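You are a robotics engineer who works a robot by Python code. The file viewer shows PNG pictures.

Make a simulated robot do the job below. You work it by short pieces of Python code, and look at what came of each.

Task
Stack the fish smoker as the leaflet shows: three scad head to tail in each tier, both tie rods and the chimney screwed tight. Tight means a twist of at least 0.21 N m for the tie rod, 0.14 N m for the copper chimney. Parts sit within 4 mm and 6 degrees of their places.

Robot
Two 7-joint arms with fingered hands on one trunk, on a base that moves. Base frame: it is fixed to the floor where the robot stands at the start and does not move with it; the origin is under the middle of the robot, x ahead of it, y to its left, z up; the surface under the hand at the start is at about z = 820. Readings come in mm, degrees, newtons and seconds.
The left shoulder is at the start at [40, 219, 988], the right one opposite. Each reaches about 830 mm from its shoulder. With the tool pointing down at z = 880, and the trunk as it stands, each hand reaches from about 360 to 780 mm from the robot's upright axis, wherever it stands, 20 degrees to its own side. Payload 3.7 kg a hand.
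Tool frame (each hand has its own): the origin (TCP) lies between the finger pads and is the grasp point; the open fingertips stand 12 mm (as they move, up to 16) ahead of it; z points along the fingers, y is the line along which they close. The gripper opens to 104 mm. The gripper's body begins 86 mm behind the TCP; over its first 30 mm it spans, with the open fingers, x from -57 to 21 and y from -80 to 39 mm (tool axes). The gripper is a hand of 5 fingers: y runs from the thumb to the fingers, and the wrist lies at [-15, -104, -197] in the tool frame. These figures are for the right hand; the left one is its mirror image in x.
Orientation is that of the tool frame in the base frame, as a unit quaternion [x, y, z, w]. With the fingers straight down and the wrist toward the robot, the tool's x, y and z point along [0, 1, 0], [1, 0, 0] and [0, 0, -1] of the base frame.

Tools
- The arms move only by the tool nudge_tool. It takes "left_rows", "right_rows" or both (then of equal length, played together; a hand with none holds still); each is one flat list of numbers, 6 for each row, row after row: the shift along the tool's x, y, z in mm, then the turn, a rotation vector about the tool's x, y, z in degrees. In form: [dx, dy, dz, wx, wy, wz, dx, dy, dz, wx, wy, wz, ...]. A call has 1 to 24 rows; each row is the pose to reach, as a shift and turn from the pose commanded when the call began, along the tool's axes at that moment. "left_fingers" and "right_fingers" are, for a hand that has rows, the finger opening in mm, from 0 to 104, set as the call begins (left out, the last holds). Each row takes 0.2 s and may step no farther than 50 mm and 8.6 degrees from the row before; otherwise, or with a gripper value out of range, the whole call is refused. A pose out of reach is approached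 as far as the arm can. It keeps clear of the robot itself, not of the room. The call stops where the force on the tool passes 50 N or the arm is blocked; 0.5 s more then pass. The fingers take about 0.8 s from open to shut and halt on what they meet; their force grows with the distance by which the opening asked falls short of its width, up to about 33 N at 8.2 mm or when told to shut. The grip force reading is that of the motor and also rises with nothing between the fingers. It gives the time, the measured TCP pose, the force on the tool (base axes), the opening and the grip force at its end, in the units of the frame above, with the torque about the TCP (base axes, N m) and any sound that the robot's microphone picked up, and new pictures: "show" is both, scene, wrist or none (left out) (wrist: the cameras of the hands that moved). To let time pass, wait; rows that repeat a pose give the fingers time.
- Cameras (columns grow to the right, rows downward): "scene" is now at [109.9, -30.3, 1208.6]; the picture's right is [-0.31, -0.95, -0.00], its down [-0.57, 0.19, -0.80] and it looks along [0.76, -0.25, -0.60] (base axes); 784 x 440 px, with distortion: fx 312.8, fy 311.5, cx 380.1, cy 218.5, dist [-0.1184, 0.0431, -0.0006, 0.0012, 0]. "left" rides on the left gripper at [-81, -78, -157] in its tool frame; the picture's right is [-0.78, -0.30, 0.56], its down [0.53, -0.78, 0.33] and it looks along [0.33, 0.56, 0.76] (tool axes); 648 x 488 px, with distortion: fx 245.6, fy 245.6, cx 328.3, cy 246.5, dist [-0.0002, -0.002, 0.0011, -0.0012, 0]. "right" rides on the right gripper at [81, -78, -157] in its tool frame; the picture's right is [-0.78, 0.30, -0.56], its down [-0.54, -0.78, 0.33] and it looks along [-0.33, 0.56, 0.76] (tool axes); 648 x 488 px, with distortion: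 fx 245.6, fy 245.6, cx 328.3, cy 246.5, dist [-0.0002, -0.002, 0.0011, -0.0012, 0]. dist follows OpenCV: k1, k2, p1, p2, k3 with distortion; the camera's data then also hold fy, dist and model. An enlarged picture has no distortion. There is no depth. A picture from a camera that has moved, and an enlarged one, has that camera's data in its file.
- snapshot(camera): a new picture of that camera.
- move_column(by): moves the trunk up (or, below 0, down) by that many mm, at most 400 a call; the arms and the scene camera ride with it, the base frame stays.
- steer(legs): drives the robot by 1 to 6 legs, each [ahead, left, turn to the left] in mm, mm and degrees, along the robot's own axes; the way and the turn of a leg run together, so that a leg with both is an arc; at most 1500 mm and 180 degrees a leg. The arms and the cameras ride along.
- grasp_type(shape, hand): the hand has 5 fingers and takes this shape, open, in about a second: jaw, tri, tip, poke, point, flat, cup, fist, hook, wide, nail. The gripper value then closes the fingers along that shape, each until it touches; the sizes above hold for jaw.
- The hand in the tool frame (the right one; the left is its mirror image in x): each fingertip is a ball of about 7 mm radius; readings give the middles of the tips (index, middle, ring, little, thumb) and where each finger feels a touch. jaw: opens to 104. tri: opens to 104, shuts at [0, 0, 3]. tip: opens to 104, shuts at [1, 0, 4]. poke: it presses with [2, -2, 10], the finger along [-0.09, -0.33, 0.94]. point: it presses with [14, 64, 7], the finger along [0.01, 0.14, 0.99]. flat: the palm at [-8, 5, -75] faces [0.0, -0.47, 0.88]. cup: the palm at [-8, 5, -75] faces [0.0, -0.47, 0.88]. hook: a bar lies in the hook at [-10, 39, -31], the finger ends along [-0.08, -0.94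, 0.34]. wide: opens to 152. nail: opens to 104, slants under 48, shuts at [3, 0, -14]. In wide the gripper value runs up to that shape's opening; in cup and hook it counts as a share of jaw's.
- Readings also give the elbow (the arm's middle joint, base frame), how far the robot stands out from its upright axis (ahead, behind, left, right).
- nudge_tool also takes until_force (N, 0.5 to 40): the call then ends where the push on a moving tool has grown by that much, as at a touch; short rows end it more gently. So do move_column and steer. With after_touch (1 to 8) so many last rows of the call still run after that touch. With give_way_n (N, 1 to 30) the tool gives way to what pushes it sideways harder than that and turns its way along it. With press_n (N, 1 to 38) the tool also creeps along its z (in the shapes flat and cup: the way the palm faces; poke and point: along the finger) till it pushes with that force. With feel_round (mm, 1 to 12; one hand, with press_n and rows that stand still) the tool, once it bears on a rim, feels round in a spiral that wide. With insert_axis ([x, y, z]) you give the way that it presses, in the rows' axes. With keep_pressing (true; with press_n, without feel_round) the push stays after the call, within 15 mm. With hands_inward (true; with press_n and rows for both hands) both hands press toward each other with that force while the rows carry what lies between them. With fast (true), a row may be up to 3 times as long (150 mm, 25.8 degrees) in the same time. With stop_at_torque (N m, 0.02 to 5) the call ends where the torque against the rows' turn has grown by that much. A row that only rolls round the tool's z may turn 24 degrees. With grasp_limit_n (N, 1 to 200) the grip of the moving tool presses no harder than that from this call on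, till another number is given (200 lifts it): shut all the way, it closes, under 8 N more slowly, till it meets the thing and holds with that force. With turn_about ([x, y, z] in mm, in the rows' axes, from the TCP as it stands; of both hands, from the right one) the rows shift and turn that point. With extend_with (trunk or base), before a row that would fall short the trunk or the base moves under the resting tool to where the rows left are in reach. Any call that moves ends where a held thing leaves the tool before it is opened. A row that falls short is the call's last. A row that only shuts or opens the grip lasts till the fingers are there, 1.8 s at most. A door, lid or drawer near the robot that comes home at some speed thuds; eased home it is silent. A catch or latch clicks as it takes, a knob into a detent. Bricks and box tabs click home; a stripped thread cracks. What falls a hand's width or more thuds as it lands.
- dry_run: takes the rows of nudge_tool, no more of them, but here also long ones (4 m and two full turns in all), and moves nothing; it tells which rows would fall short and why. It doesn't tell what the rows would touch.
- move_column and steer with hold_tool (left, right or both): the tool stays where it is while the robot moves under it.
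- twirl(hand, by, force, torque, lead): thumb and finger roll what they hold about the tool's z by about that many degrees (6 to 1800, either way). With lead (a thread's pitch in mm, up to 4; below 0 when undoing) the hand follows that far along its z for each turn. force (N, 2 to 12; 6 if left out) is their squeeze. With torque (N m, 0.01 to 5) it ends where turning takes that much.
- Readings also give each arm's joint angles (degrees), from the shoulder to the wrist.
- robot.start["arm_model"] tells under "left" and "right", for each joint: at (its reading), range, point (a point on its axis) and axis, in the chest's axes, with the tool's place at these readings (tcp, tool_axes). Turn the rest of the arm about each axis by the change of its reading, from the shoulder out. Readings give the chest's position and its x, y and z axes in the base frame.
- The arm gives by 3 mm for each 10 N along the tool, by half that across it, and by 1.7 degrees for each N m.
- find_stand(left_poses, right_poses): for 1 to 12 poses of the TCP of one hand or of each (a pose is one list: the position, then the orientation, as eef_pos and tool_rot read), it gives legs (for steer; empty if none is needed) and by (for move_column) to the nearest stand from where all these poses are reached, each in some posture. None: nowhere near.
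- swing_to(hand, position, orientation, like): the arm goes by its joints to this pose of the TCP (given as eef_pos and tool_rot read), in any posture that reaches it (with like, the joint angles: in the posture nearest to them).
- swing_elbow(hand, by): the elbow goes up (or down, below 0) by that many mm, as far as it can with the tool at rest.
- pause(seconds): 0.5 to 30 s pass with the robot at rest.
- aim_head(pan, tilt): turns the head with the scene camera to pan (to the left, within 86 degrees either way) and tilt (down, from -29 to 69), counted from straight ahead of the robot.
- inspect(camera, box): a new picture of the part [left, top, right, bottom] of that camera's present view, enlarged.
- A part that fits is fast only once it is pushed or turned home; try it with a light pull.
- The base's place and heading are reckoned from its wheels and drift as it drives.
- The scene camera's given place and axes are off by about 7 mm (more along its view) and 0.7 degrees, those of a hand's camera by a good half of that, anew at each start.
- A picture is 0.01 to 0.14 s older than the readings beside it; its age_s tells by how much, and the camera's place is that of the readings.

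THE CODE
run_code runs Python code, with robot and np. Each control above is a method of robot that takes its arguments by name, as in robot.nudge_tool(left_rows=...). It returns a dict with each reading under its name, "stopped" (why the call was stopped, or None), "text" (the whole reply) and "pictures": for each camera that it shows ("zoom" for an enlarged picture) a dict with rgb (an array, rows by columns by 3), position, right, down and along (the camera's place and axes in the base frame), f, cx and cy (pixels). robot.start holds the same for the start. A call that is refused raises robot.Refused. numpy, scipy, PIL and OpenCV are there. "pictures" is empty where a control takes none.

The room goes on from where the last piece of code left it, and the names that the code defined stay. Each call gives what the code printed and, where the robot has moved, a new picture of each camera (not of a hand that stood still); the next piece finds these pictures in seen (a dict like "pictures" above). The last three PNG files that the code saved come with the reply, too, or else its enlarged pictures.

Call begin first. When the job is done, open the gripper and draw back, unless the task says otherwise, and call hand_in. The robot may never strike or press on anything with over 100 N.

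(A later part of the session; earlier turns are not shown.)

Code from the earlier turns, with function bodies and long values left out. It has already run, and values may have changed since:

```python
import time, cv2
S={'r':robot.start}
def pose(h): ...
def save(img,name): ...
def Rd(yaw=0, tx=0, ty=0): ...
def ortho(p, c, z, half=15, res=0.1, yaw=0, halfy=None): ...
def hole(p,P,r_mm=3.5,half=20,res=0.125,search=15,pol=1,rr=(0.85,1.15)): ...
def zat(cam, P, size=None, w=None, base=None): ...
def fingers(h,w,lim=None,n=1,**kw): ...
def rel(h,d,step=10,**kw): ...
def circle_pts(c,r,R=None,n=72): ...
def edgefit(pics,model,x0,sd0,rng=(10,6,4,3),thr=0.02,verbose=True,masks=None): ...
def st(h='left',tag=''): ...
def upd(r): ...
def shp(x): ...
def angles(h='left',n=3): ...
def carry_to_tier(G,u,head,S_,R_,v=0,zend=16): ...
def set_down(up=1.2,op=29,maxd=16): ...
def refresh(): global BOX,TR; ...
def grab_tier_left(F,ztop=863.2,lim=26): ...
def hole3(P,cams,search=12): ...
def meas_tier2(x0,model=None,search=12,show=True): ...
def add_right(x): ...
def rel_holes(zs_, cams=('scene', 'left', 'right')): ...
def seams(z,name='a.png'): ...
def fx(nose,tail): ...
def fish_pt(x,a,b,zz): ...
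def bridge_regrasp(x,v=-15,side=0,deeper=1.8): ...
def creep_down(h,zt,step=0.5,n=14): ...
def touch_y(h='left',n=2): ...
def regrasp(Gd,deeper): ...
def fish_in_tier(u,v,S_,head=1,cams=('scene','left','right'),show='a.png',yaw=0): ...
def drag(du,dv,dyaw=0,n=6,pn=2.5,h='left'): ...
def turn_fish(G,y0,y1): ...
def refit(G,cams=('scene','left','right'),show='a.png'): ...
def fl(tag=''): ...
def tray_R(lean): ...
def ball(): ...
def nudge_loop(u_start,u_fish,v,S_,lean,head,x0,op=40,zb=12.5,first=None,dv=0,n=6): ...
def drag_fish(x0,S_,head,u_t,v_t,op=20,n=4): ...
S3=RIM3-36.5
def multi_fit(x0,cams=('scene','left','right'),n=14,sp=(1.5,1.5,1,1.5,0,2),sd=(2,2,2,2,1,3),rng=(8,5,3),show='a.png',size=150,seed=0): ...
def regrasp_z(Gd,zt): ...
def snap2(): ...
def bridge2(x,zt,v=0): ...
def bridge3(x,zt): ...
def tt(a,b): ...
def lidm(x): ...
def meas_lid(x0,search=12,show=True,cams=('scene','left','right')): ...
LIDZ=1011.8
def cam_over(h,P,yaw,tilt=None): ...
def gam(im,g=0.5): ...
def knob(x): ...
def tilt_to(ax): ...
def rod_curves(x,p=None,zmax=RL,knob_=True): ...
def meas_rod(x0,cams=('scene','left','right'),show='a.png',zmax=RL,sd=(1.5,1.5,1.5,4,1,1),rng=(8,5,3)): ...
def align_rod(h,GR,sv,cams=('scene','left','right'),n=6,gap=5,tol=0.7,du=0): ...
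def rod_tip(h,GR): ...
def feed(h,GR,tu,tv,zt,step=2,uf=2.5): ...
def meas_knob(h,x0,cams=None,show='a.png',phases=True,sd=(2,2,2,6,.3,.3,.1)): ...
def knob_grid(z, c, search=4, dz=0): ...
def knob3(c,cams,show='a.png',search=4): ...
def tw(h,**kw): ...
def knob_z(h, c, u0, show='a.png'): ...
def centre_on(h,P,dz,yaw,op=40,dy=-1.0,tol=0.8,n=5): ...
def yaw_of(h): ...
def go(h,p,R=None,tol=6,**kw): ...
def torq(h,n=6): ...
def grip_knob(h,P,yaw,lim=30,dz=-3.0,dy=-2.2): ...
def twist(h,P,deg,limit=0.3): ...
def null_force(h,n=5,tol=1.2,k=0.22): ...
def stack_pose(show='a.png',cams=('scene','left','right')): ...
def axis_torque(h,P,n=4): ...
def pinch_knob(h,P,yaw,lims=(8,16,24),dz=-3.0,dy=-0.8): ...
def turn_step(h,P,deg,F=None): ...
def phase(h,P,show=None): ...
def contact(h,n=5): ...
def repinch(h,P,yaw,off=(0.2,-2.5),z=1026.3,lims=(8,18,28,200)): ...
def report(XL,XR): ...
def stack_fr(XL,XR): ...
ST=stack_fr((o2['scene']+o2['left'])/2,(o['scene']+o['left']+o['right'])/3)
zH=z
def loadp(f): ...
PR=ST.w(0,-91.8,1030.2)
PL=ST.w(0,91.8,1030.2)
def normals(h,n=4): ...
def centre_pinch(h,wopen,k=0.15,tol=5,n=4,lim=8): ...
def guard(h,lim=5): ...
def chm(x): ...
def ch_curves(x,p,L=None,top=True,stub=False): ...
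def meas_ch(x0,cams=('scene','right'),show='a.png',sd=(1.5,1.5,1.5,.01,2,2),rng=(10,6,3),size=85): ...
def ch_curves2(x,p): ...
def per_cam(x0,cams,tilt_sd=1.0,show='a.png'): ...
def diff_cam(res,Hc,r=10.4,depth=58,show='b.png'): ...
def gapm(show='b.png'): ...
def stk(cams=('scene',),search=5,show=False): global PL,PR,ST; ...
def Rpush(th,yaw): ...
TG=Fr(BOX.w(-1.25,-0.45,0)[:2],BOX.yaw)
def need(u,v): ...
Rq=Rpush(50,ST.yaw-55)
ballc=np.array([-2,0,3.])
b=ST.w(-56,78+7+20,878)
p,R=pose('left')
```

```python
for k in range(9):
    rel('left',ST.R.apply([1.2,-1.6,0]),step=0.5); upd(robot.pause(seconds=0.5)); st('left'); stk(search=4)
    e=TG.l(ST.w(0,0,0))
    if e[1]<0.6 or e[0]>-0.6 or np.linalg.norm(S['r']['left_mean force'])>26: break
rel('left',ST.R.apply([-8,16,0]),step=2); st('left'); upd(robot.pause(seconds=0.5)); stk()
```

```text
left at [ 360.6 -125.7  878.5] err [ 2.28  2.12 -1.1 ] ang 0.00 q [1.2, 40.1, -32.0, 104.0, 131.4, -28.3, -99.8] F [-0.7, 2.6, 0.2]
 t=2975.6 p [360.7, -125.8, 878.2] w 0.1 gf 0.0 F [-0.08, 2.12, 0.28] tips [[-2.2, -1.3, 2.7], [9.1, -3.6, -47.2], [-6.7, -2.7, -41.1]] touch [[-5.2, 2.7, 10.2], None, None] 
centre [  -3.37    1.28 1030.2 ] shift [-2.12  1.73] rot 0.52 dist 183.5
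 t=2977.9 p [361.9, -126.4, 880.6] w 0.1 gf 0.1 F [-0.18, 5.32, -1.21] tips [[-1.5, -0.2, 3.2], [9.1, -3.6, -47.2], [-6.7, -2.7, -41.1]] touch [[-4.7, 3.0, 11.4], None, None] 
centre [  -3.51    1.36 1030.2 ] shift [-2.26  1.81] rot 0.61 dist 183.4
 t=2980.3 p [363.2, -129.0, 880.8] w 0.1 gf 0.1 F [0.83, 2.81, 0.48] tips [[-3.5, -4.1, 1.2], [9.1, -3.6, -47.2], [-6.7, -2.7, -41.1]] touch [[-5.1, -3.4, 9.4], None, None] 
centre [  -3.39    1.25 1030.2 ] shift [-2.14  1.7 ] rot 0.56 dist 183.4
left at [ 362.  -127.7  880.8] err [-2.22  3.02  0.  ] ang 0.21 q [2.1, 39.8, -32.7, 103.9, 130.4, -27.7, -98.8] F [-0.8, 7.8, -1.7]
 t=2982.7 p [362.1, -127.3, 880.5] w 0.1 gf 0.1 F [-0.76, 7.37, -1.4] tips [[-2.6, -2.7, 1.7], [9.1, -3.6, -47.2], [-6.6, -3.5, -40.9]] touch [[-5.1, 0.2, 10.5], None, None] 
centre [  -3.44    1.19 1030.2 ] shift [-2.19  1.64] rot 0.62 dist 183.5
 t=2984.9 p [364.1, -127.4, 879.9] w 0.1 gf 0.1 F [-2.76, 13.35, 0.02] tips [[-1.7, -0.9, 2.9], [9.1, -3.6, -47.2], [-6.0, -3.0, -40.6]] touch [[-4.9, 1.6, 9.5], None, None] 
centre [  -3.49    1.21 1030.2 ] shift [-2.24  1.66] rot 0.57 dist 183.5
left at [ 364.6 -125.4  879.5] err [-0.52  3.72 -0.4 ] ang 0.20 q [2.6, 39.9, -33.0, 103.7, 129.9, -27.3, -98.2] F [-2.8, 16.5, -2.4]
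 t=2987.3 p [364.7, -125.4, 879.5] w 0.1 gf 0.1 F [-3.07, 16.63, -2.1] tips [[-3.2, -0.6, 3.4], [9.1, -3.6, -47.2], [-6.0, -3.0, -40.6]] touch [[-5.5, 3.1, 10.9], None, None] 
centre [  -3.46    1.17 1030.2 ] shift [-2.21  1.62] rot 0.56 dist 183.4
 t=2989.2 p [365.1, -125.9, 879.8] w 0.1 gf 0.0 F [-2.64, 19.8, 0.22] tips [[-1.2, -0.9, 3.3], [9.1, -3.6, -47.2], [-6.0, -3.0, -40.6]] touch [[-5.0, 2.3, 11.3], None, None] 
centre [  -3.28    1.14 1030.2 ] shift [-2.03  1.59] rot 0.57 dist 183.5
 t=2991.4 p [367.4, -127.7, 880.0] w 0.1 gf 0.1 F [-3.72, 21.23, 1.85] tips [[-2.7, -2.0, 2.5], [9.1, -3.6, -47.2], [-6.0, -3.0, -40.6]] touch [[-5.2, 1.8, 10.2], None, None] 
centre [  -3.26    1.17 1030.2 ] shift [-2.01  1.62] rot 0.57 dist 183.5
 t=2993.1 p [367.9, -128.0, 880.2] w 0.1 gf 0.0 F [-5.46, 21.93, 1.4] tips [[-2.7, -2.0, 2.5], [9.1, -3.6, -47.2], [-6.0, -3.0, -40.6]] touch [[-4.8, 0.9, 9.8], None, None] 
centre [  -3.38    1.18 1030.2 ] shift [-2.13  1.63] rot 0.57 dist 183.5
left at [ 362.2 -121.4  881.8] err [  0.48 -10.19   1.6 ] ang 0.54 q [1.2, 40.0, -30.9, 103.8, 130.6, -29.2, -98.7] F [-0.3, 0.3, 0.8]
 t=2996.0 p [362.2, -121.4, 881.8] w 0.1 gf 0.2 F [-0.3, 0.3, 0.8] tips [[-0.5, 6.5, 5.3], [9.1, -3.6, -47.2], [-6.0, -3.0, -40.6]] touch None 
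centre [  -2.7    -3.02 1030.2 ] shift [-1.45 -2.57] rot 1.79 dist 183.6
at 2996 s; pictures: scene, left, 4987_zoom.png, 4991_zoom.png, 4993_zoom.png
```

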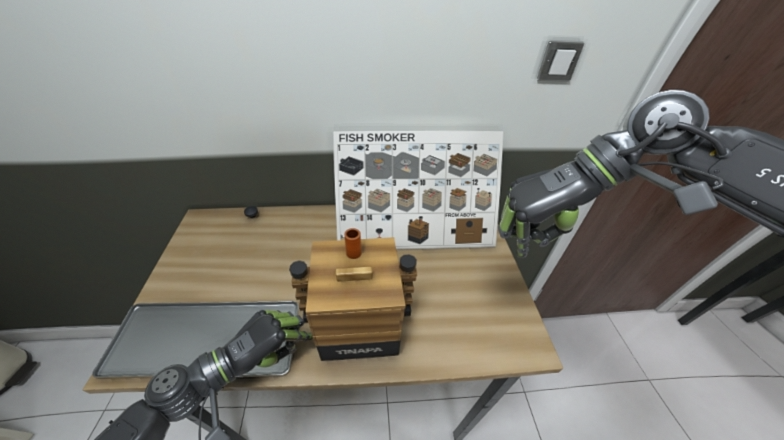

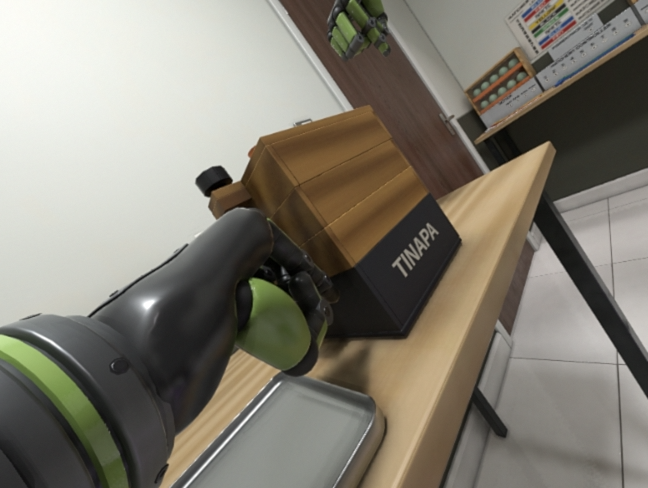

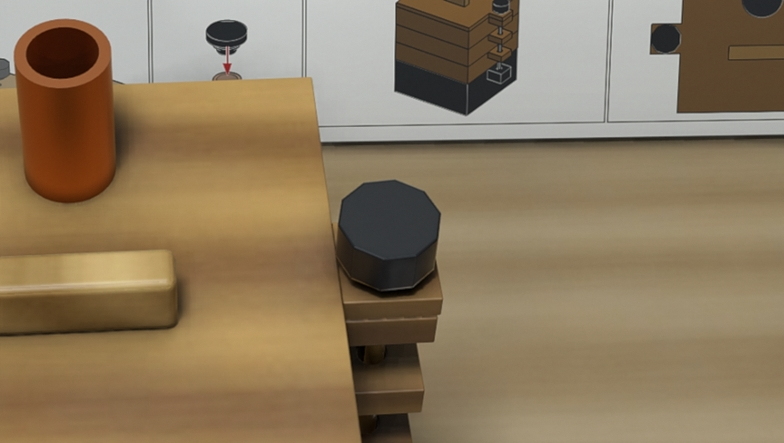

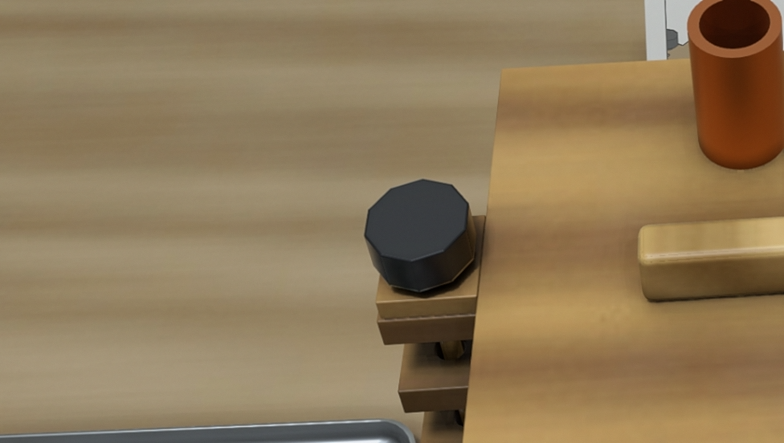

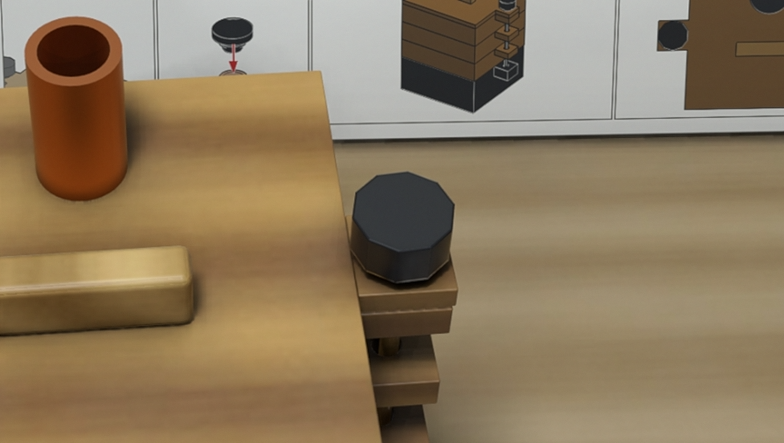

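```python
rel('left',ST.R.apply([-15,45,35]),step=10,until_force=5); go('left',pose('left')[0]+[0,30,130],Rpush(35,-70),astep=4)
go('left',[400,20,1110],Rd(-80))
Rq=Rpush(50,ST.yaw+62); ballc=np.array([2,0,3.])
b=ST.w(-60,-78-7-18,872)
go('right',b-Rq.apply(ballc)+[0,-50,140],Rq,astep=5)
go('right',b-Rq.apply(ballc)+[0,-12,22],Rq,step=15,until_force=4)
go('right',b-Rq.apply(ballc),Rq,step=5,until_force=3)
r=rel('right',ST.R.apply([0,24,0]),step=2,until_force=3); upd(robot.pause(seconds=0.5)); st('right')
p,R=pose('right'); print('ball',ST.l(p+R.apply(S['r']['right_fingertips'][0]))); stk()
for k in range(12):
    rel('right',ST.R.apply([0.4,1.8,0]),step=0.5); upd(robot.pause(seconds=0.5)); st('right'); stk(search=4)
    e=TG.l(ST.w(0,0,0))
    if e[1]>-1.3 or np.linalg.norm(S['r']['right_mean force'])>28: break
rel('right',ST.R.apply([-4,-25,0]),step=6); st('right'); upd(robot.pause(seconds=0.5)); stk()
```

```text
left at [351.4 -77.1 914.5] err [-0.08 -2.06 -2.3 ] ang 0.00 q [-3.7, 47.7, -23.8, 109.6, 135.4, -31.3, -97.2] F [1.1, -0.5, -0.1]
right at [ 337.4 -337.2  898.7] err [ 1.85 -1.58  2.77] ang 0.23 q [40.9, 69.8, -93.0, 110.2, 47.4, 34.5, 2.8] F [-0.1, -0.2, -0.1]
STOP stopped in row 13 (right hand): the force on the tool changed by as much as was asked; the commanded pose now lies on the row's line, as far along as the tool got
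 t=3017.4 p [334.8, -307.4, 871.5] w 0.0 gf 0.0 F [-0.29, -2.25, 0.37] tips [[2.6, -0.2, 2.8], [-8.6, -4.2, -46.8], [6.5, -3.4, -41.5]] touch [[4.9, 2.9, 11.6], None, None] 
ball [-62.86 -86.87 869.55]
centre [  -2.7    -3.45 1030.2 ] shift [-1.45 -3.  ] rot 1.75 dist 183.6
 t=3019.7 p [335.9, -306.3, 871.9] w 0.0 gf 0.0 F [-0.46, -3.53, -0.49] tips [[3.2, -1.9, 1.8], [-8.6, -4.2, -46.8], [6.5, -3.4, -41.5]] touch [[5.4, 2.5, 8.8], None, None] 
centre [  -2.71   -3.12 1030.2 ] shift [-1.46 -2.67] rot 1.75 dist 183.6
 t=3021.5 p [335.5, -306.8, 872.3] w 0.0 gf 0.0 F [-2.28, -7.73, 1.15] tips [[1.9, 0.3, 3.2], [-8.6, -4.2, -46.8], [6.5, -3.4, -41.5]] touch [[5.0, 3.2, 10.9], None, None] 
centre [  -2.71   -2.95 1030.2 ] shift [-1.46 -2.5 ] rot 1.75 dist 183.6
 t=3023.5 p [335.8, -305.5, 871.8] w 0.0 gf 0.0 F [-2.32, -10.3, 0.62] tips [[1.5, -0.7, 2.8], [-8.6, -4.2, -46.8], [6.5, -3.4, -41.5]] touch [[5.6, 2.2, 10.4], None, None] 
centre [  -2.68   -2.99 1030.2 ] shift [-1.43 -2.54] rot 1.84 dist 183.4
 t=3025.4 p [337.9, -306.5, 872.6] w 0.0 gf 0.0 F [-4.13, -13.07, 2.45] tips [[3.7, -2.1, 2.3], [-8.6, -4.2, -46.8], [6.5, -3.4, -41.5]] touch [[5.0, 1.4, 9.5], None, None] 
centre [  -2.79   -3.06 1030.2 ] shift [-1.54 -2.61] rot 1.75 dist 183.6
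 t=3027.5 p [335.5, -306.6, 871.7] w 0.0 gf 0.1 F [-5.9, -18.14, 2.91] tips [[2.1, -1.6, 2.3], [-8.6, -4.2, -46.8], [6.5, -3.4, -41.5]] touch [[5.0, 1.7, 10.6], None, None] 
centre [  -2.7    -3.02 1030.2 ] shift [-1.45 -2.57] rot 1.79 dist 183.6
 t=3029.8 p [335.1, -306.9, 871.4] w 0.0 gf 0.0 F [-6.5, -21.98, 3.77] tips [[1.5, 0.4, 3.0], [-8.6, -4.2, -46.8], [6.5, -3.4, -41.5]] touch [[4.8, 2.7, 11.2], None, None] 
centre [  -2.75   -3.   1030.2 ] shift [-1.5  -2.55] rot 1.75 dist 183.6
right at [ 337.2 -302.1  870.5] err [ 1.54  3.04 -0.9 ] ang 0.23 q [35.8, 62.7, -89.4, 108.1, 52.2, 30.6, -5.4] F [-6.8, -20.3, 1.7]
 t=3032.1 p [336.3, -300.1, 869.2] w 0.0 gf 0.0 F [-6.43, -16.53, -0.82] tips [[1.9, 2.8, 4.6], [-8.6, -4.2, -46.8], [6.5, -3.4, -41.5]] touch [[3.6, 6.5, 11.3], None, None] 
weak scene 0.39197072
weak scene 0.2945068
centre [  -2.75   -3.   1030.2 ] shift [-1.5  -2.55] rot 1.75 dist 183.6
 t=3034.2 p [336.7, -299.0, 871.5] w 0.0 gf 0.1 F [-5.08, -14.31, 0.22] tips [[2.6, 1.3, 3.1], [-8.6, -4.2, -46.8], [6.5, -3.4, -41.5]] touch [[4.9, 4.0, 11.9], None, None] 
weak scene 0.38220224
weak scene 0.29727918
centre [  -2.75   -3.   1030.2 ] shift [-1.5  -2.55] rot 1.75 dist 183.6
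 t=3036.2 p [338.4, -297.8, 872.4] w 0.0 gf 0.1 F [-5.95, -16.07, 0.89] tips [[1.0, -0.6, 3.2], [-8.6, -4.2, -46.8], [6.5, -3.4, -41.5]] touch [[5.3, 3.1, 10.7], None, None] 
weak scene 0.38943222
weak scene 0.2947209
centre [  -2.75   -3.   1030.2 ] shift [-1.5  -2.55] rot 1.75 dist 183.6
 t=3038.2 p [338.7, -297.5, 872.7] w 0.0 gf 0.1 F [-7.11, -20.24, 2.4] tips [[1.0, -0.6, 3.2], [-8.6, -4.2, -46.8], [6.5, -3.4, -41.5]] touch [[5.1, 2.0, 11.3], None, None] 
weak scene 0.386388
weak scene 0.30435556
centre [  -2.75   -3.   1030.2 ] shift [-1.5  -2.55] rot 1.75 dist 183.6
 t=3040.5 p [338.7, -294.3, 870.6] w 0.0 gf 0.0 F [-7.01, -15.84, -1.01] tips [[2.4, 3.5, 4.4], [-8.6, -4.2, -46.8], [6.5, -3.4, -41.5]] touch [[4.4, 5.7, 11.6], None, None] 
weak scene 0.5033338
weak scene 0.18109442
centre [  -2.75   -3.   1030.2 ] shift [-1.5  -2.55] rot 1.75 dist 183.6
 t=3042.7 p [339.9, -293.9, 871.6] w 0.0 gf 0.1 F [-4.72, -16.99, 1.48] tips [[1.5, 0.9, 3.1], [-8.6, -4.2, -46.8], [6.5, -3.4, -41.5]] touch [[4.9, 4.7, 10.8], None, None] 
weak scene 0.5172511
weak scene 0.1846498
centre [  -2.75   -3.   1030.2 ] shift [-1.5  -2.55] rot 1.75 dist 183.6
right at [ 336.3 -309.4  871.7] err [2.63 9.04 0.1 ] ang 0.57 q [35.9, 63.8, -90.0, 107.3, 49.6, 33.1, -2.6] F [-0.3, -1.1, 0.0]
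 t=3044.6 p [336.3, -309.4, 871.7] w 0.0 gf 0.1 F [-0.3, -1.1, 0.0] tips [[3.1, 0.6, 3.4], [-8.6, -4.2, -46.8], [6.5, -3.4, -41.5]] touch None 
weak scene 0.59946954
weak scene 0.19947605
centre [  -2.75   -3.   1030.2 ] shift [-1.5  -2.55] rot 1.75 dist 183.6
at 3045 s; pictures: scene, right, left, 5078_zoom.png, 5082_zoom.png, 5084_zoom.png
```

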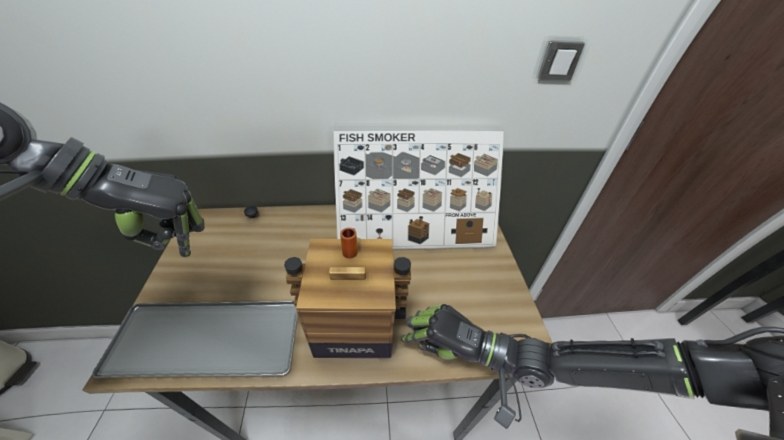

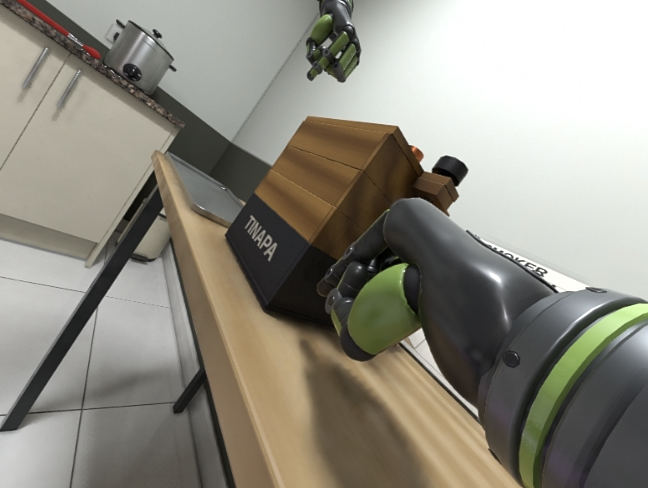

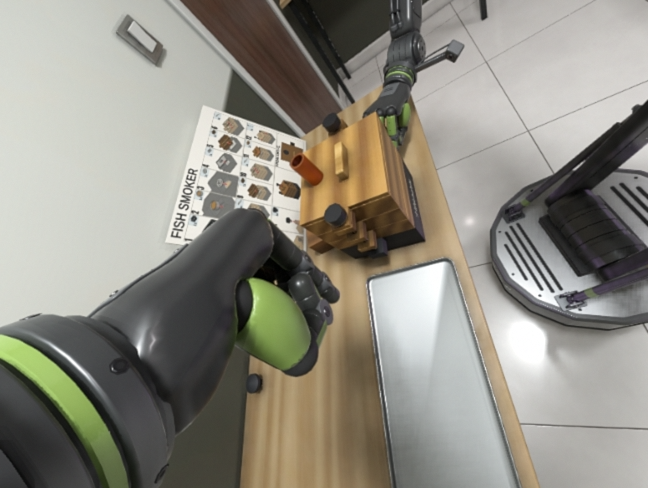

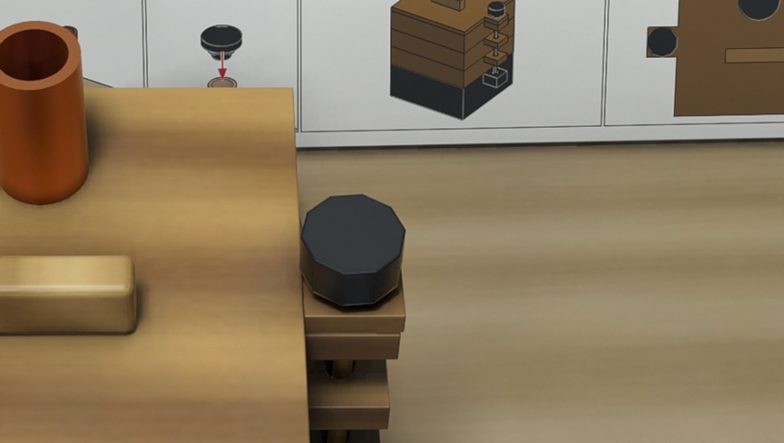

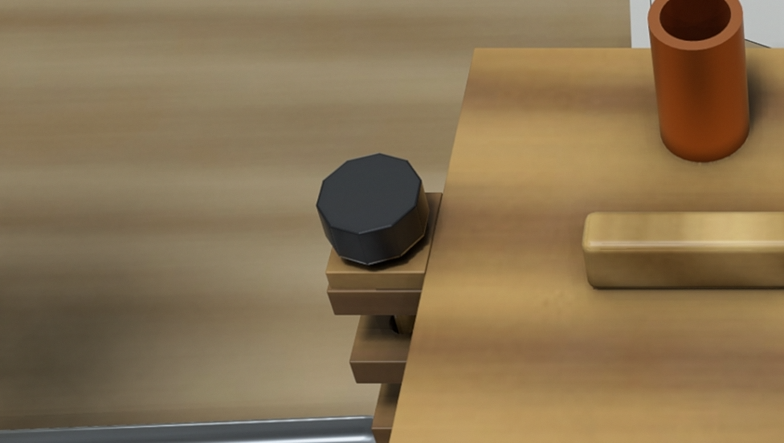

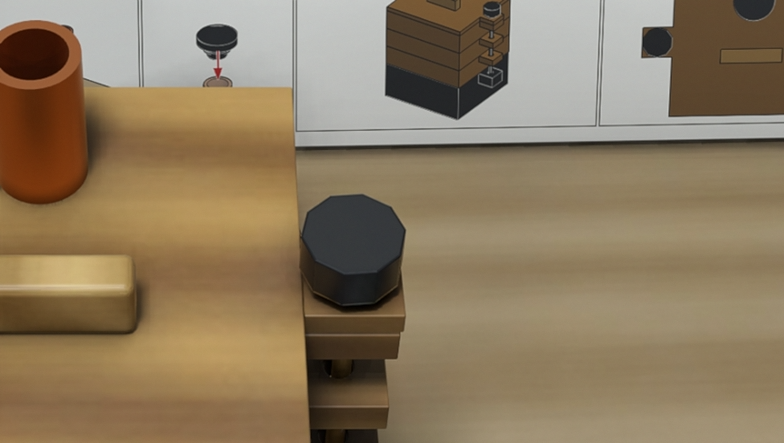

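```python
def stk(cams=('scene',),search=12):
    global ST,PL,PR
    out=[]
    for P in (PL,PR):
        Xs=[]
        for k in cams:
            z=zat(k,P,60); best=(0,)
            for du in ((0,),(0,-7,7))[search>6]:
                for dv in ((0,),(0,-7,7))[search>6]:
                    X,ph,s=knob_grid(z,P+[du,dv,0],5)
                    if s>best[0]: best=(s,X)
                    if best[0]>0.85: break
                if best[0]>0.85: break
            if best[0]>0.7: Xs.append(best[1])
        if not Xs: raise RuntimeError('knob lost')
        out.append(np.mean(Xs,0))
    PL,PR=out; ST=stack_fr(PL,PR); report(PL,PR)
stk()
```

```text
centre [  -0.65    7.73 1030.2 ] shift [0.6  8.18] rot -2.53 dist 183.7
at 3045 s; pictures: 5087_zoom.png, 5089_zoom.png
```

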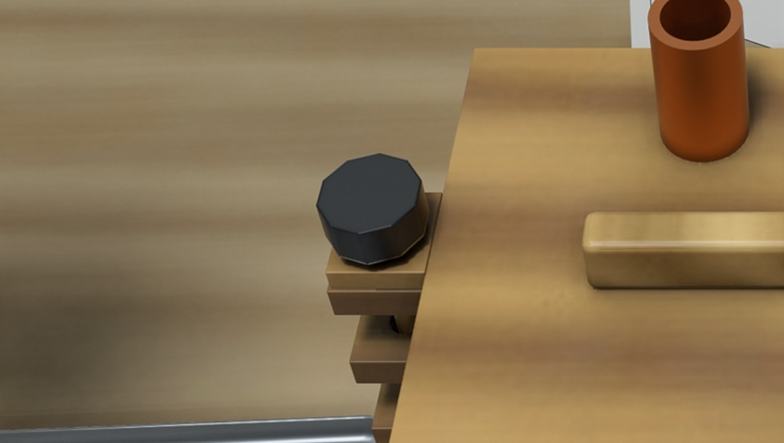

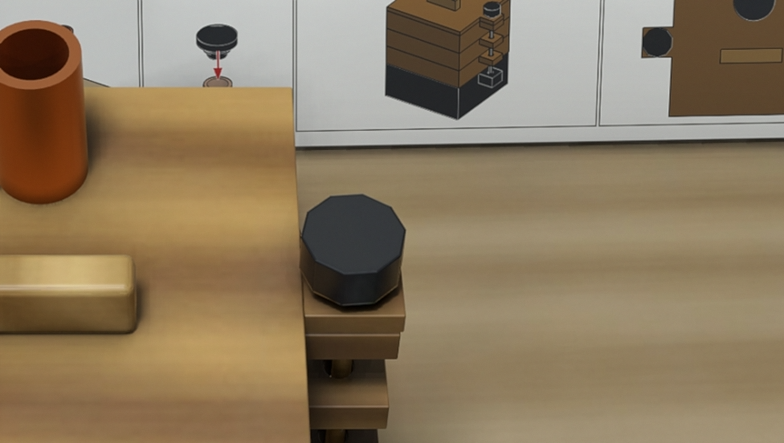

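```python
rel('right',ST.R.apply([-10,-50,30]),step=10); go('right',pose('right')[0]+[0,-30,120],Rpush(35,75),astep=4)
go('right',[300,-480,1110],Rd(80))
Rq=Rpush(50,ST.yaw-58); ballc=np.array([-2,0,3.])
b=ST.w(-49,78+7+18,878)
go('left',b-Rq.apply(ballc)+[0,50,140],Rq,astep=5)
go('left',b-Rq.apply(ballc)+[0,12,25],Rq,step=15,until_force=4)
go('left',b-Rq.apply(ballc),Rq,step=5,until_force=3)
r=rel('left',ST.R.apply([0,-24,0]),step=2,until_force=3); upd(robot.pause(seconds=0.5)); st('left')
p,R=pose('left'); bl=ST.l(p+R.apply(S['r']['left_fingertips'][0])); print('ball',bl); stk()
assert bl[1]<89
for k in range(14):
    rel('left',ST.R.apply([0,-1.8,0]),step=0.5); upd(robot.pause(seconds=0.5)); st('left'); stk()
    e=TG.l(ST.w(0,0,0))
    if e[1]<5 or np.linalg.norm(S['r']['left_mean force'])>30: break
```

```text
right at [ 298.8 -480.5 1112.9] err [-1.2 -0.5  2.9] ang 0.42 q [91.2, 85.7, -75.2, 118.2, -56.0, 77.5, 134.0] F [0.2, 0.2, -0.7]
left at [ 377.6  -47.1 1018.6] err [ 0.67  3.31 -1.33] ang 0.34 q [9.5, 58.7, -22.6, 112.2, 139.9, -37.4, -83.2] F [-0.5, 0.1, -1.2]
left at [376.6 -91.8 903.6] err [-0.33 -3.39 -1.33] ang 0.38 q [6.7, 43.9, -29.2, 99.9, 133.8, -39.7, -95.6] F [0.8, -0.5, 0.6]
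STOP stopped in row 13 (left hand): the force on the tool changed by as much as was asked; the commanded pose now lies on the row's line, as far along as the tool got
 t=3065.1 p [373.6, -118.6, 881.5] w 0.1 gf 0.1 F [-0.01, 1.68, -0.04] tips [[-1.6, 0.5, 2.8], [9.1, -3.6, -47.2], [-6.0, -3.0, -40.6]] touch [[-4.7, 2.8, 10.6], None, None] 
ball [-48.86  84.59 880.08]
centre [  -0.77    7.66 1030.2 ] shift [0.48 8.11] rot -2.53 dist 183.5
 t=3067.1 p [373.7, -117.6, 880.6] w 0.1 gf 0.0 F [1.27, 5.07, 0.11] tips [[-1.6, 0.5, 2.8], [9.1, -3.6, -47.2], [-6.0, -3.0, -40.6]] touch [[-4.2, 4.0, 11.5], None, None] 
centre [  -0.75    7.69 1030.2 ] shift [0.5  8.14] rot -2.53 dist 183.5
 t=3069.3 p [374.4, -118.1, 880.6] w 0.1 gf 0.0 F [1.19, 8.57, 0.15] tips [[-2.4, -0.2, 2.8], [9.1, -3.6, -47.2], [-6.0, -3.0, -40.6]] touch [[-5.6, 3.1, 11.4], None, None] 
centre [  -0.79    7.63 1030.2 ] shift [0.46 8.08] rot -2.57 dist 183.7
 t=3071.5 p [373.7, -120.4, 882.2] w 0.1 gf 0.0 F [3.55, 6.98, 0.61] tips [[-3.4, -3.2, 1.9], [9.1, -3.6, -47.2], [-6.1, -4.3, -40.8]] touch [[-4.9, 1.8, 10.1], None, None] 
centre [  -0.85    7.73 1030.2 ] shift [0.4  8.18] rot -2.53 dist 183.5
 t=3073.3 p [373.6, -120.1, 882.2] w 0.1 gf 0.1 F [1.25, 11.88, 2.05] tips [[-3.3, -1.1, 2.0], [9.1, -3.6, -47.2], [-6.1, -4.3, -40.8]] touch [[-6.0, 0.4, 9.7], None, None] 
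centre [  -0.83    7.76 1030.2 ] shift [0.42 8.21] rot -2.63 dist 183.6
 t=3075.6 p [373.7, -120.5, 881.6] w 0.1 gf 0.1 F [-0.76, 16.07, 0.17] tips [[-3.0, -1.4, 2.9], [9.1, -3.6, -47.2], [-5.6, -3.2, -41.0]] touch [[-5.2, 1.9, 10.2], None, None] 
centre [  -0.78    7.56 1030.2 ] shift [0.47 8.01] rot -2.54 dist 183.4
left at [ 373.1 -118.2  881.4] err [-0.3   4.08 -0.2 ] ang 0.20 q [6.7, 39.6, -32.4, 98.7, 130.5, -36.7, -97.5] F [-0.9, 19.7, 0.0]
 t=3077.5 p [373.0, -118.1, 881.3] w 0.1 gf 0.0 F [-1.1, 19.55, -0.47] tips [[-1.8, -1.2, 2.4], [9.1, -3.6, -47.2], [-5.6, -3.2, -41.0]] touch [[-5.3, 3.4, 11.0], None, None] 
centre [  -0.77    7.66 1030.2 ] shift [0.48 8.11] rot -2.53 dist 183.5
 t=3079.6 p [372.1, -119.6, 880.5] w 0.1 gf 0.0 F [-3.11, 23.62, 1.53] tips [[-1.9, 1.2, 2.9], [9.1, -3.6, -47.2], [-5.6, -3.2, -41.0]] touch [[-5.3, 3.8, 11.2], None, None] 
centre [  -0.24    3.52 1030.2 ] shift [1.01 3.97] rot -1.40 dist 183.6
at 3080 s; pictures: scene, right, left, 5137_zoom.png, 5141_zoom.png, 5143_zoom.png
```

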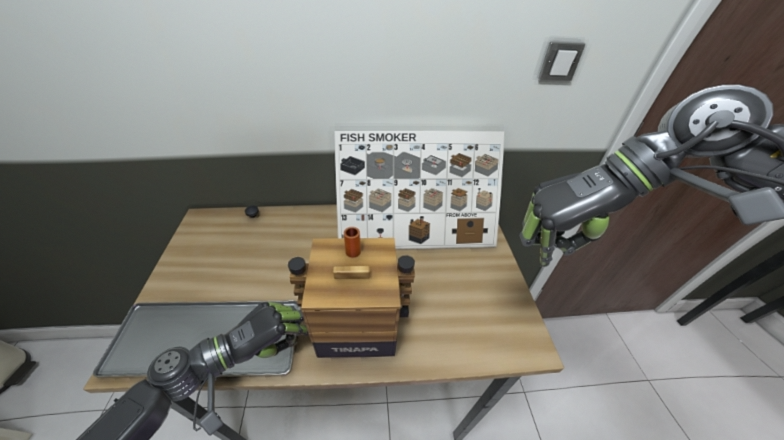

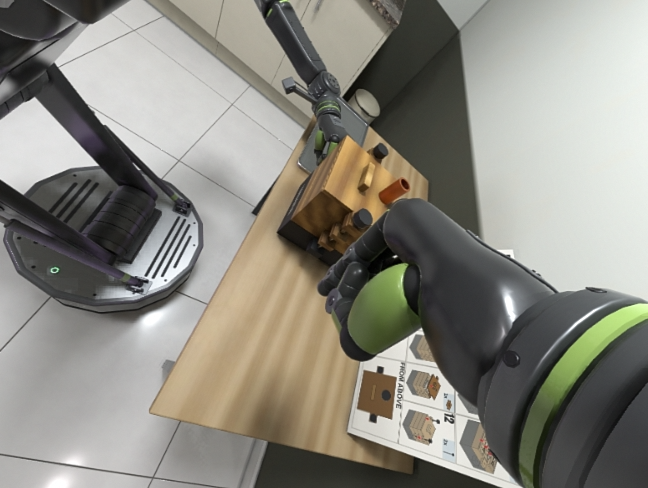

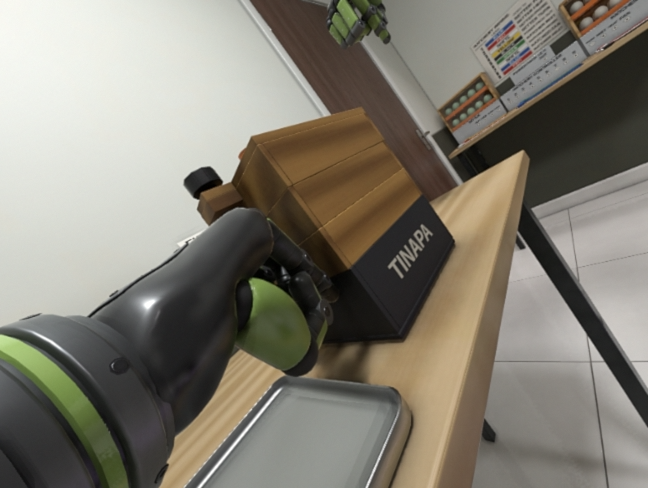

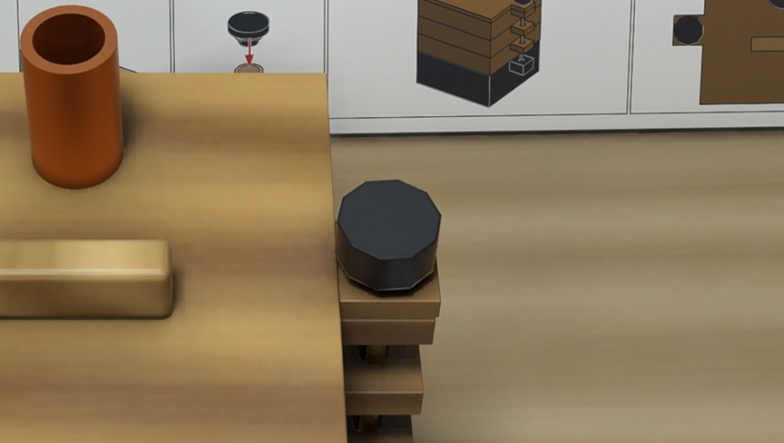

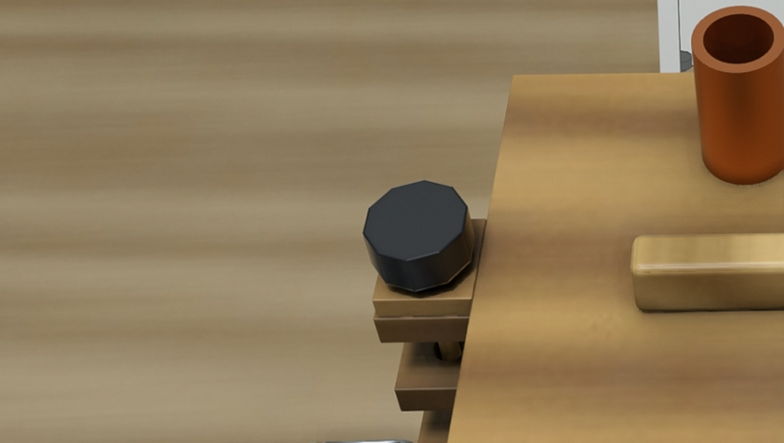

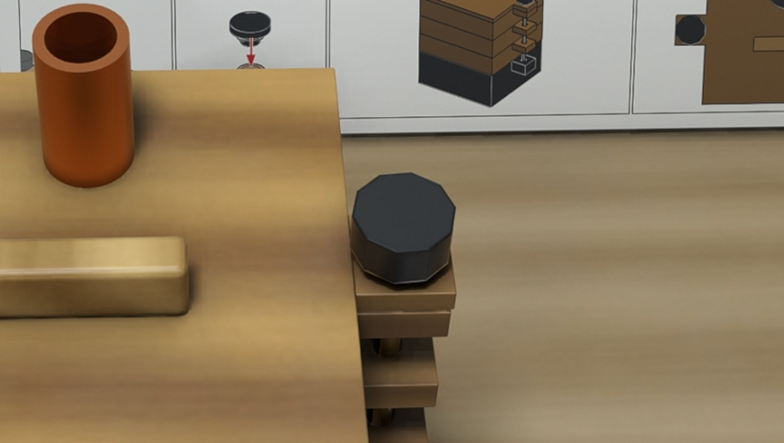

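```python
for k in range(8):
    rel('left',ST.R.apply([-0.2,-1.5,0]),step=0.5); upd(robot.pause(seconds=1)); st('left'); stk()
    e=TG.l(ST.w(0,0,0))
    if e[1]<1.6 or np.linalg.norm(S['r']['left_mean force'])>30: break
rel('left',ST.R.apply([-4,26,0]),step=6); st('left'); upd(robot.pause(seconds=0.5)); stk()
```

```text
left at [ 374.5 -122.7  881.1] err [ 2.81 -1.64  0.6 ] ang 0.16 q [6.9, 39.2, -32.7, 98.9, 129.9, -36.0, -97.1] F [1.8, 18.3, -1.3]
 t=3082.7 p [374.6, -122.8, 881.2] w 0.1 gf 0.1 F [2.15, 17.69, -1.5] tips [[-2.8, 1.6, 2.3], [9.1, -3.6, -47.2], [-5.6, -3.2, -41.0]] touch [[-4.7, 4.8, 11.0], None, None] 
centre [  -0.14    2.88 1030.2 ] shift [1.11 3.33] rot -1.02 dist 183.6
 t=3085.2 p [374.0, -123.0, 881.2] w 0.1 gf 0.0 F [3.96, 18.89, 0.21] tips [[-2.8, 1.6, 2.3], [9.1, -3.6, -47.2], [-5.6, -3.2, -41.0]] touch [[-4.7, 4.1, 10.8], None, None] 
centre [  -0.27    2.89 1030.2 ] shift [0.98 3.34] rot -1.02 dist 183.6
left at [ 374.7 -123.3  884. ] err [1.11 1.16 2.8 ] ang 0.11 q [6.9, 39.0, -32.8, 99.1, 129.7, -35.6, -97.1] F [4.6, 19.1, 3.3]
 t=3087.9 p [375.1, -125.4, 882.6] w 0.1 gf 0.1 F [5.5, 16.48, 2.62] tips [[-3.1, 0.3, 2.7], [9.1, -3.6, -47.2], [-5.6, -3.2, -41.0]] touch [[-5.0, 0.3, 10.0], None, None] 
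centre [  -0.23    2.77 1030.2 ] shift [1.02 3.22] rot -0.93 dist 183.5
left at [ 372.4 -128.8  880.9] err [-2.3  -1.94 -1.7 ] ang 0.55 q [7.0, 38.9, -33.3, 99.4, 129.2, -35.2, -96.7] F [3.6, 14.9, 0.3]
 t=3090.6 p [371.8, -126.6, 881.3] w 0.1 gf 0.1 F [2.62, 17.8, -1.47] tips [[-2.2, -3.8, 0.9], [9.1, -3.6, -47.2], [-6.6, -4.0, -40.8]] touch [[-6.2, -1.1, 8.8], None, None] 
centre [  -0.37    2.93 1030.2 ] shift [0.88 3.38] rot -1.02 dist 183.6
 t=3092.9 p [369.7, -129.4, 880.2] w 0.1 gf 0.0 F [-3.4, 19.5, -2.74] tips [[-2.5, -1.1, 2.6], [9.1, -3.6, -47.2], [-6.6, -4.0, -41.2]] touch [[-4.8, 2.8, 11.3], None, None] 
centre [   0.      0.05 1030.2 ] shift [1.25 0.5 ] rot 0.11 dist 183.5
left at [ 367.7 -112.7  881. ] err [-1.11 -9.59  0.8 ] ang 0.66 q [4.9, 39.9, -30.0, 98.6, 131.4, -39.1, -98.2] F [0.4, 0.2, -0.7]
 t=3094.8 p [367.7, -112.7, 881.0] w 0.1 gf 0.0 F [0.4, 0.2, -0.7] tips [[-1.7, 8.3, 4.7], [9.1, -3.6, -47.2], [-6.6, -4.0, -41.2]] touch None 
centre [  -0.05    0.07 1030.2 ] shift [1.2  0.52] rot 0.07 dist 183.6
at 3095 s; pictures: scene, left, 5174_zoom.png, 5178_zoom.png, 5180_zoom.png
```

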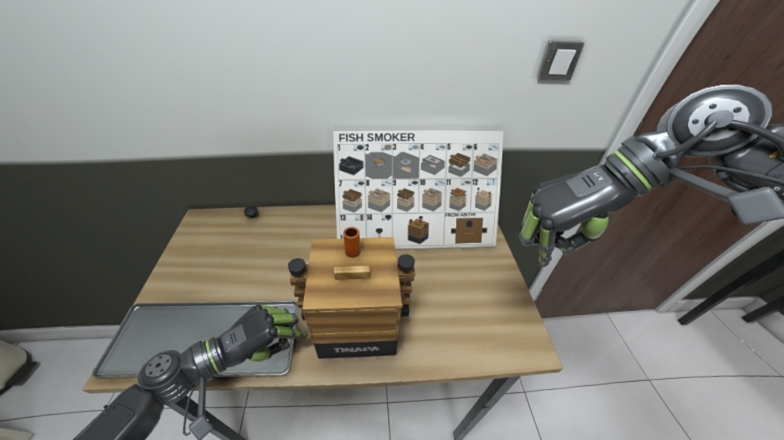

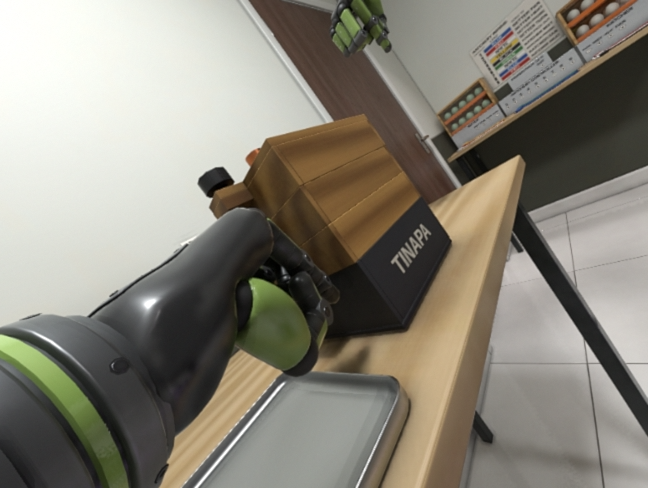

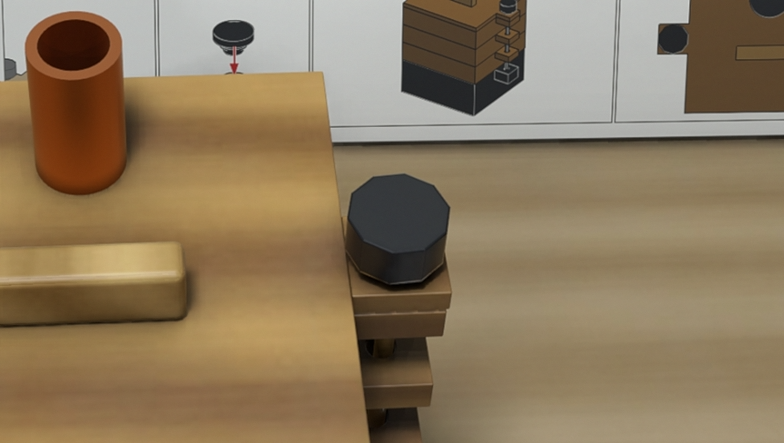

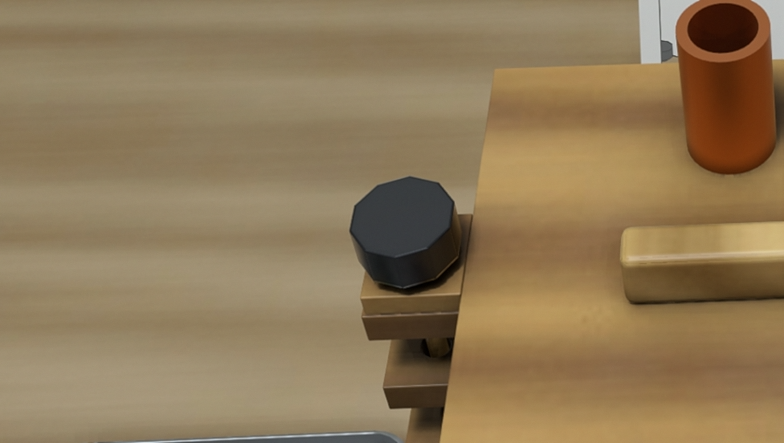

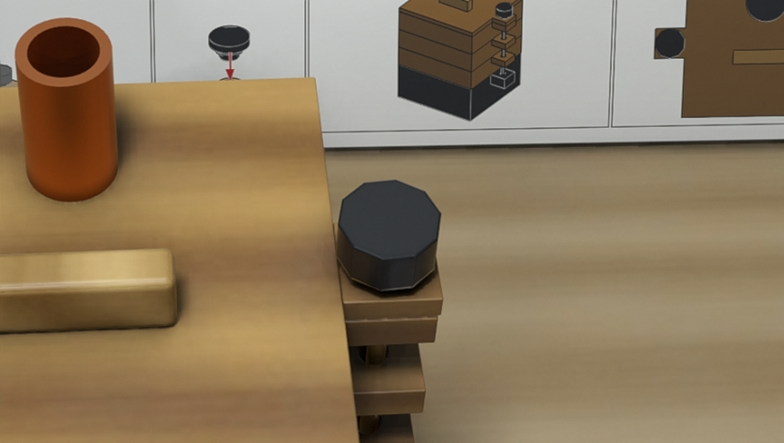

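```python
rel('left',ST.R.apply([-15,45,35]),step=10,until_force=5); go('left',pose('left')[0]+[0,30,130],Rpush(35,-70),astep=4)
go('left',[400,60,1110],Rd(-70))
upd(robot.grasp_type(shape='tip',hand='right')); fingers('right',44,lim=200)
HC=ST.w(41,0.3,LIDZ)
go('right',[380,-400,1140],Rd(83)); go('right',[520,-180,1140],Rd(83))
cam_over('right',[HC[0],HC[1],1270],83)
z=zat('right',HC+[0,0,20],50); save(np.hstack([z['rgb'],gam(np.clip(z['rgb']*2.0,0,255),0.5)]),'a.png'); st('right')
```

```text
left at [ 359.3  -33.7 1044.5] err [-1.4  3.  -0.3] ang 0.24 q [24.7, 71.2, -31.5, 119.9, 126.9, -38.2, -58.8] F [0.7, 0.3, -0.5]
right w 43.6 gf 0.0 F [0.4, -0.1, -0.1] p [298.9, -481.3, 1110.6] tips [[0.0, 28.6, 4.3], [-8.6, -4.2, -46.8], [-24.6, -7.3, -54.8], [-36.4, -9.6, -61.9], [0.4, -29.9, 2.7]] [] None
right at [ 380.8 -396.6 1140.8] err [0.8 3.4 0.8] ang 0.23 q [94.0, 61.9, -74.2, 104.7, -60.4, 78.7, 142.8] F [-0.5, 0.2, 0.7]
right at [ 517.  -182.  1139.1] err [-3.  -2.  -0.9] ang 0.26 q [96.8, 16.9, -80.1, 63.2, -68.1, 73.4, 143.4] F [0.0, 0.8, -0.3]
right at [ 535.4 -159.8 1113.5] err [-2.68 -2.29  0.56] ang 0.48 q [94.7, 11.4, -80.9, 55.8, -69.1, 71.4, 140.4] F [-0.7, 0.5, 0.1]
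right servo n=2 err [-2.33 -2.14  0.5 ] ang 0.47
 t=3113.6 p [535.7, -159.3, 1113.0] w 43.8 gf 0.1 F [0.03, -0.08, -0.62] tips [[0.0, 28.6, 4.3], [-8.6, -4.2, -46.8], [0.4, -29.9, 2.7]] touch None
at 3114 s; pictures: scene, right, left, a.png
```

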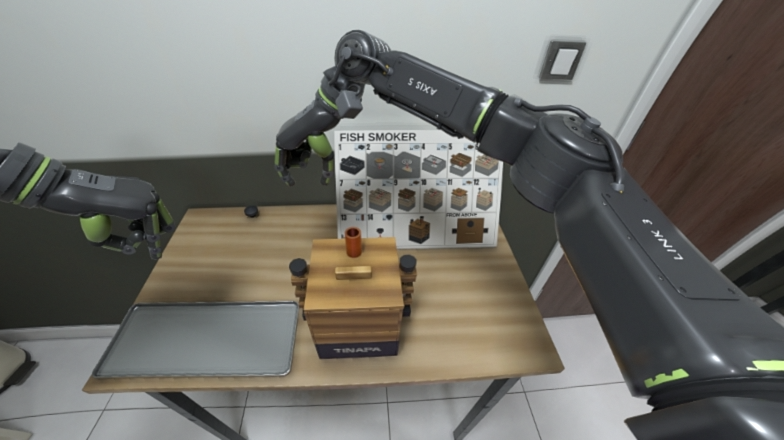

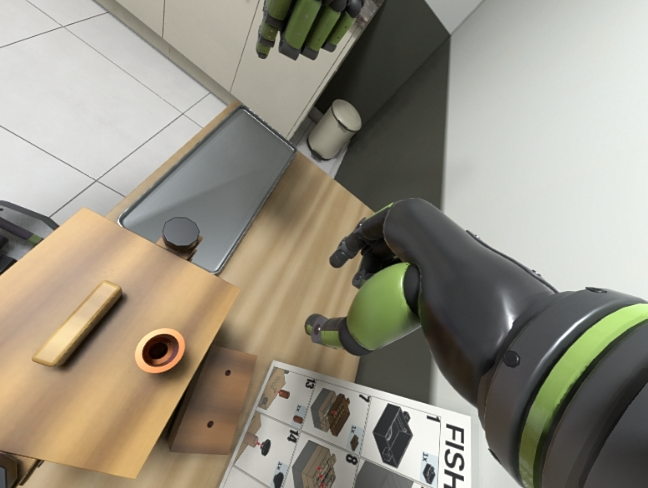

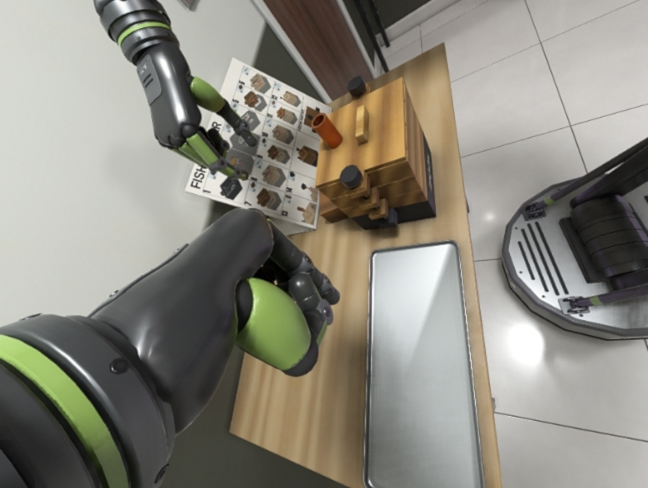

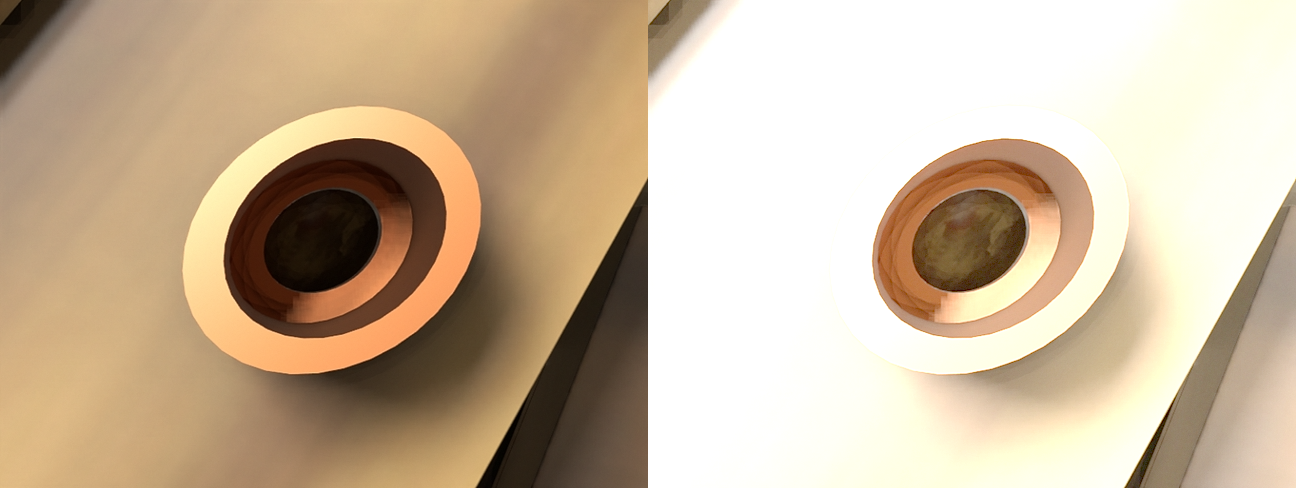

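```python
zC=z
x=edgefit([zC],lambda q:[circle_pts(q[:3],13.95,n=40),circle_pts(q[:3],10.4,n=32)],np.r_[HC[:2],1060.5],(3,3,1),rng=(25,12,6,3)); print(ST.l(x[:3]),'cam',ST.l(zC['position']))
ST0yaw=0.04; Xh0=hole(zH,np.array([443.4,-232.6,LIDZ]),10.4,half=20,search=5,rr=(.9,1.1))[0]
imA,_=ortho(zH,Xh0,S3+14,12,0.05,ST0yaw); imB,_=ortho(zC,x[:3],S3+14,12,0.05,ST.yaw)
def enh(im,r):
    g=im.astype(np.float32); yy,xx=np.mgrid[:g.shape[0],:g.shape[1]]; 
    g=cv2.GaussianBlur(g,(0,0),1.5); l=np.log(g+4); l=l-cv2.GaussianBlur(l,(0,0),40); return np.clip(128+r*l,0,255).astype(np.uint8)
m=np.clip(imB.astype(np.float32),0,70)
save(np.hstack([gam(imA,.55),np.clip(m*4.5,0,255).astype(np.uint8),enh(m,260)]),'a.png')
```

```text
fit [ 448.05 -224.4  1060.13] inl 72/72
[  41.13    1.13 1060.13] cam [  35.05   -3.55 1273.42]
at 3114 s; pictures: a.png
```

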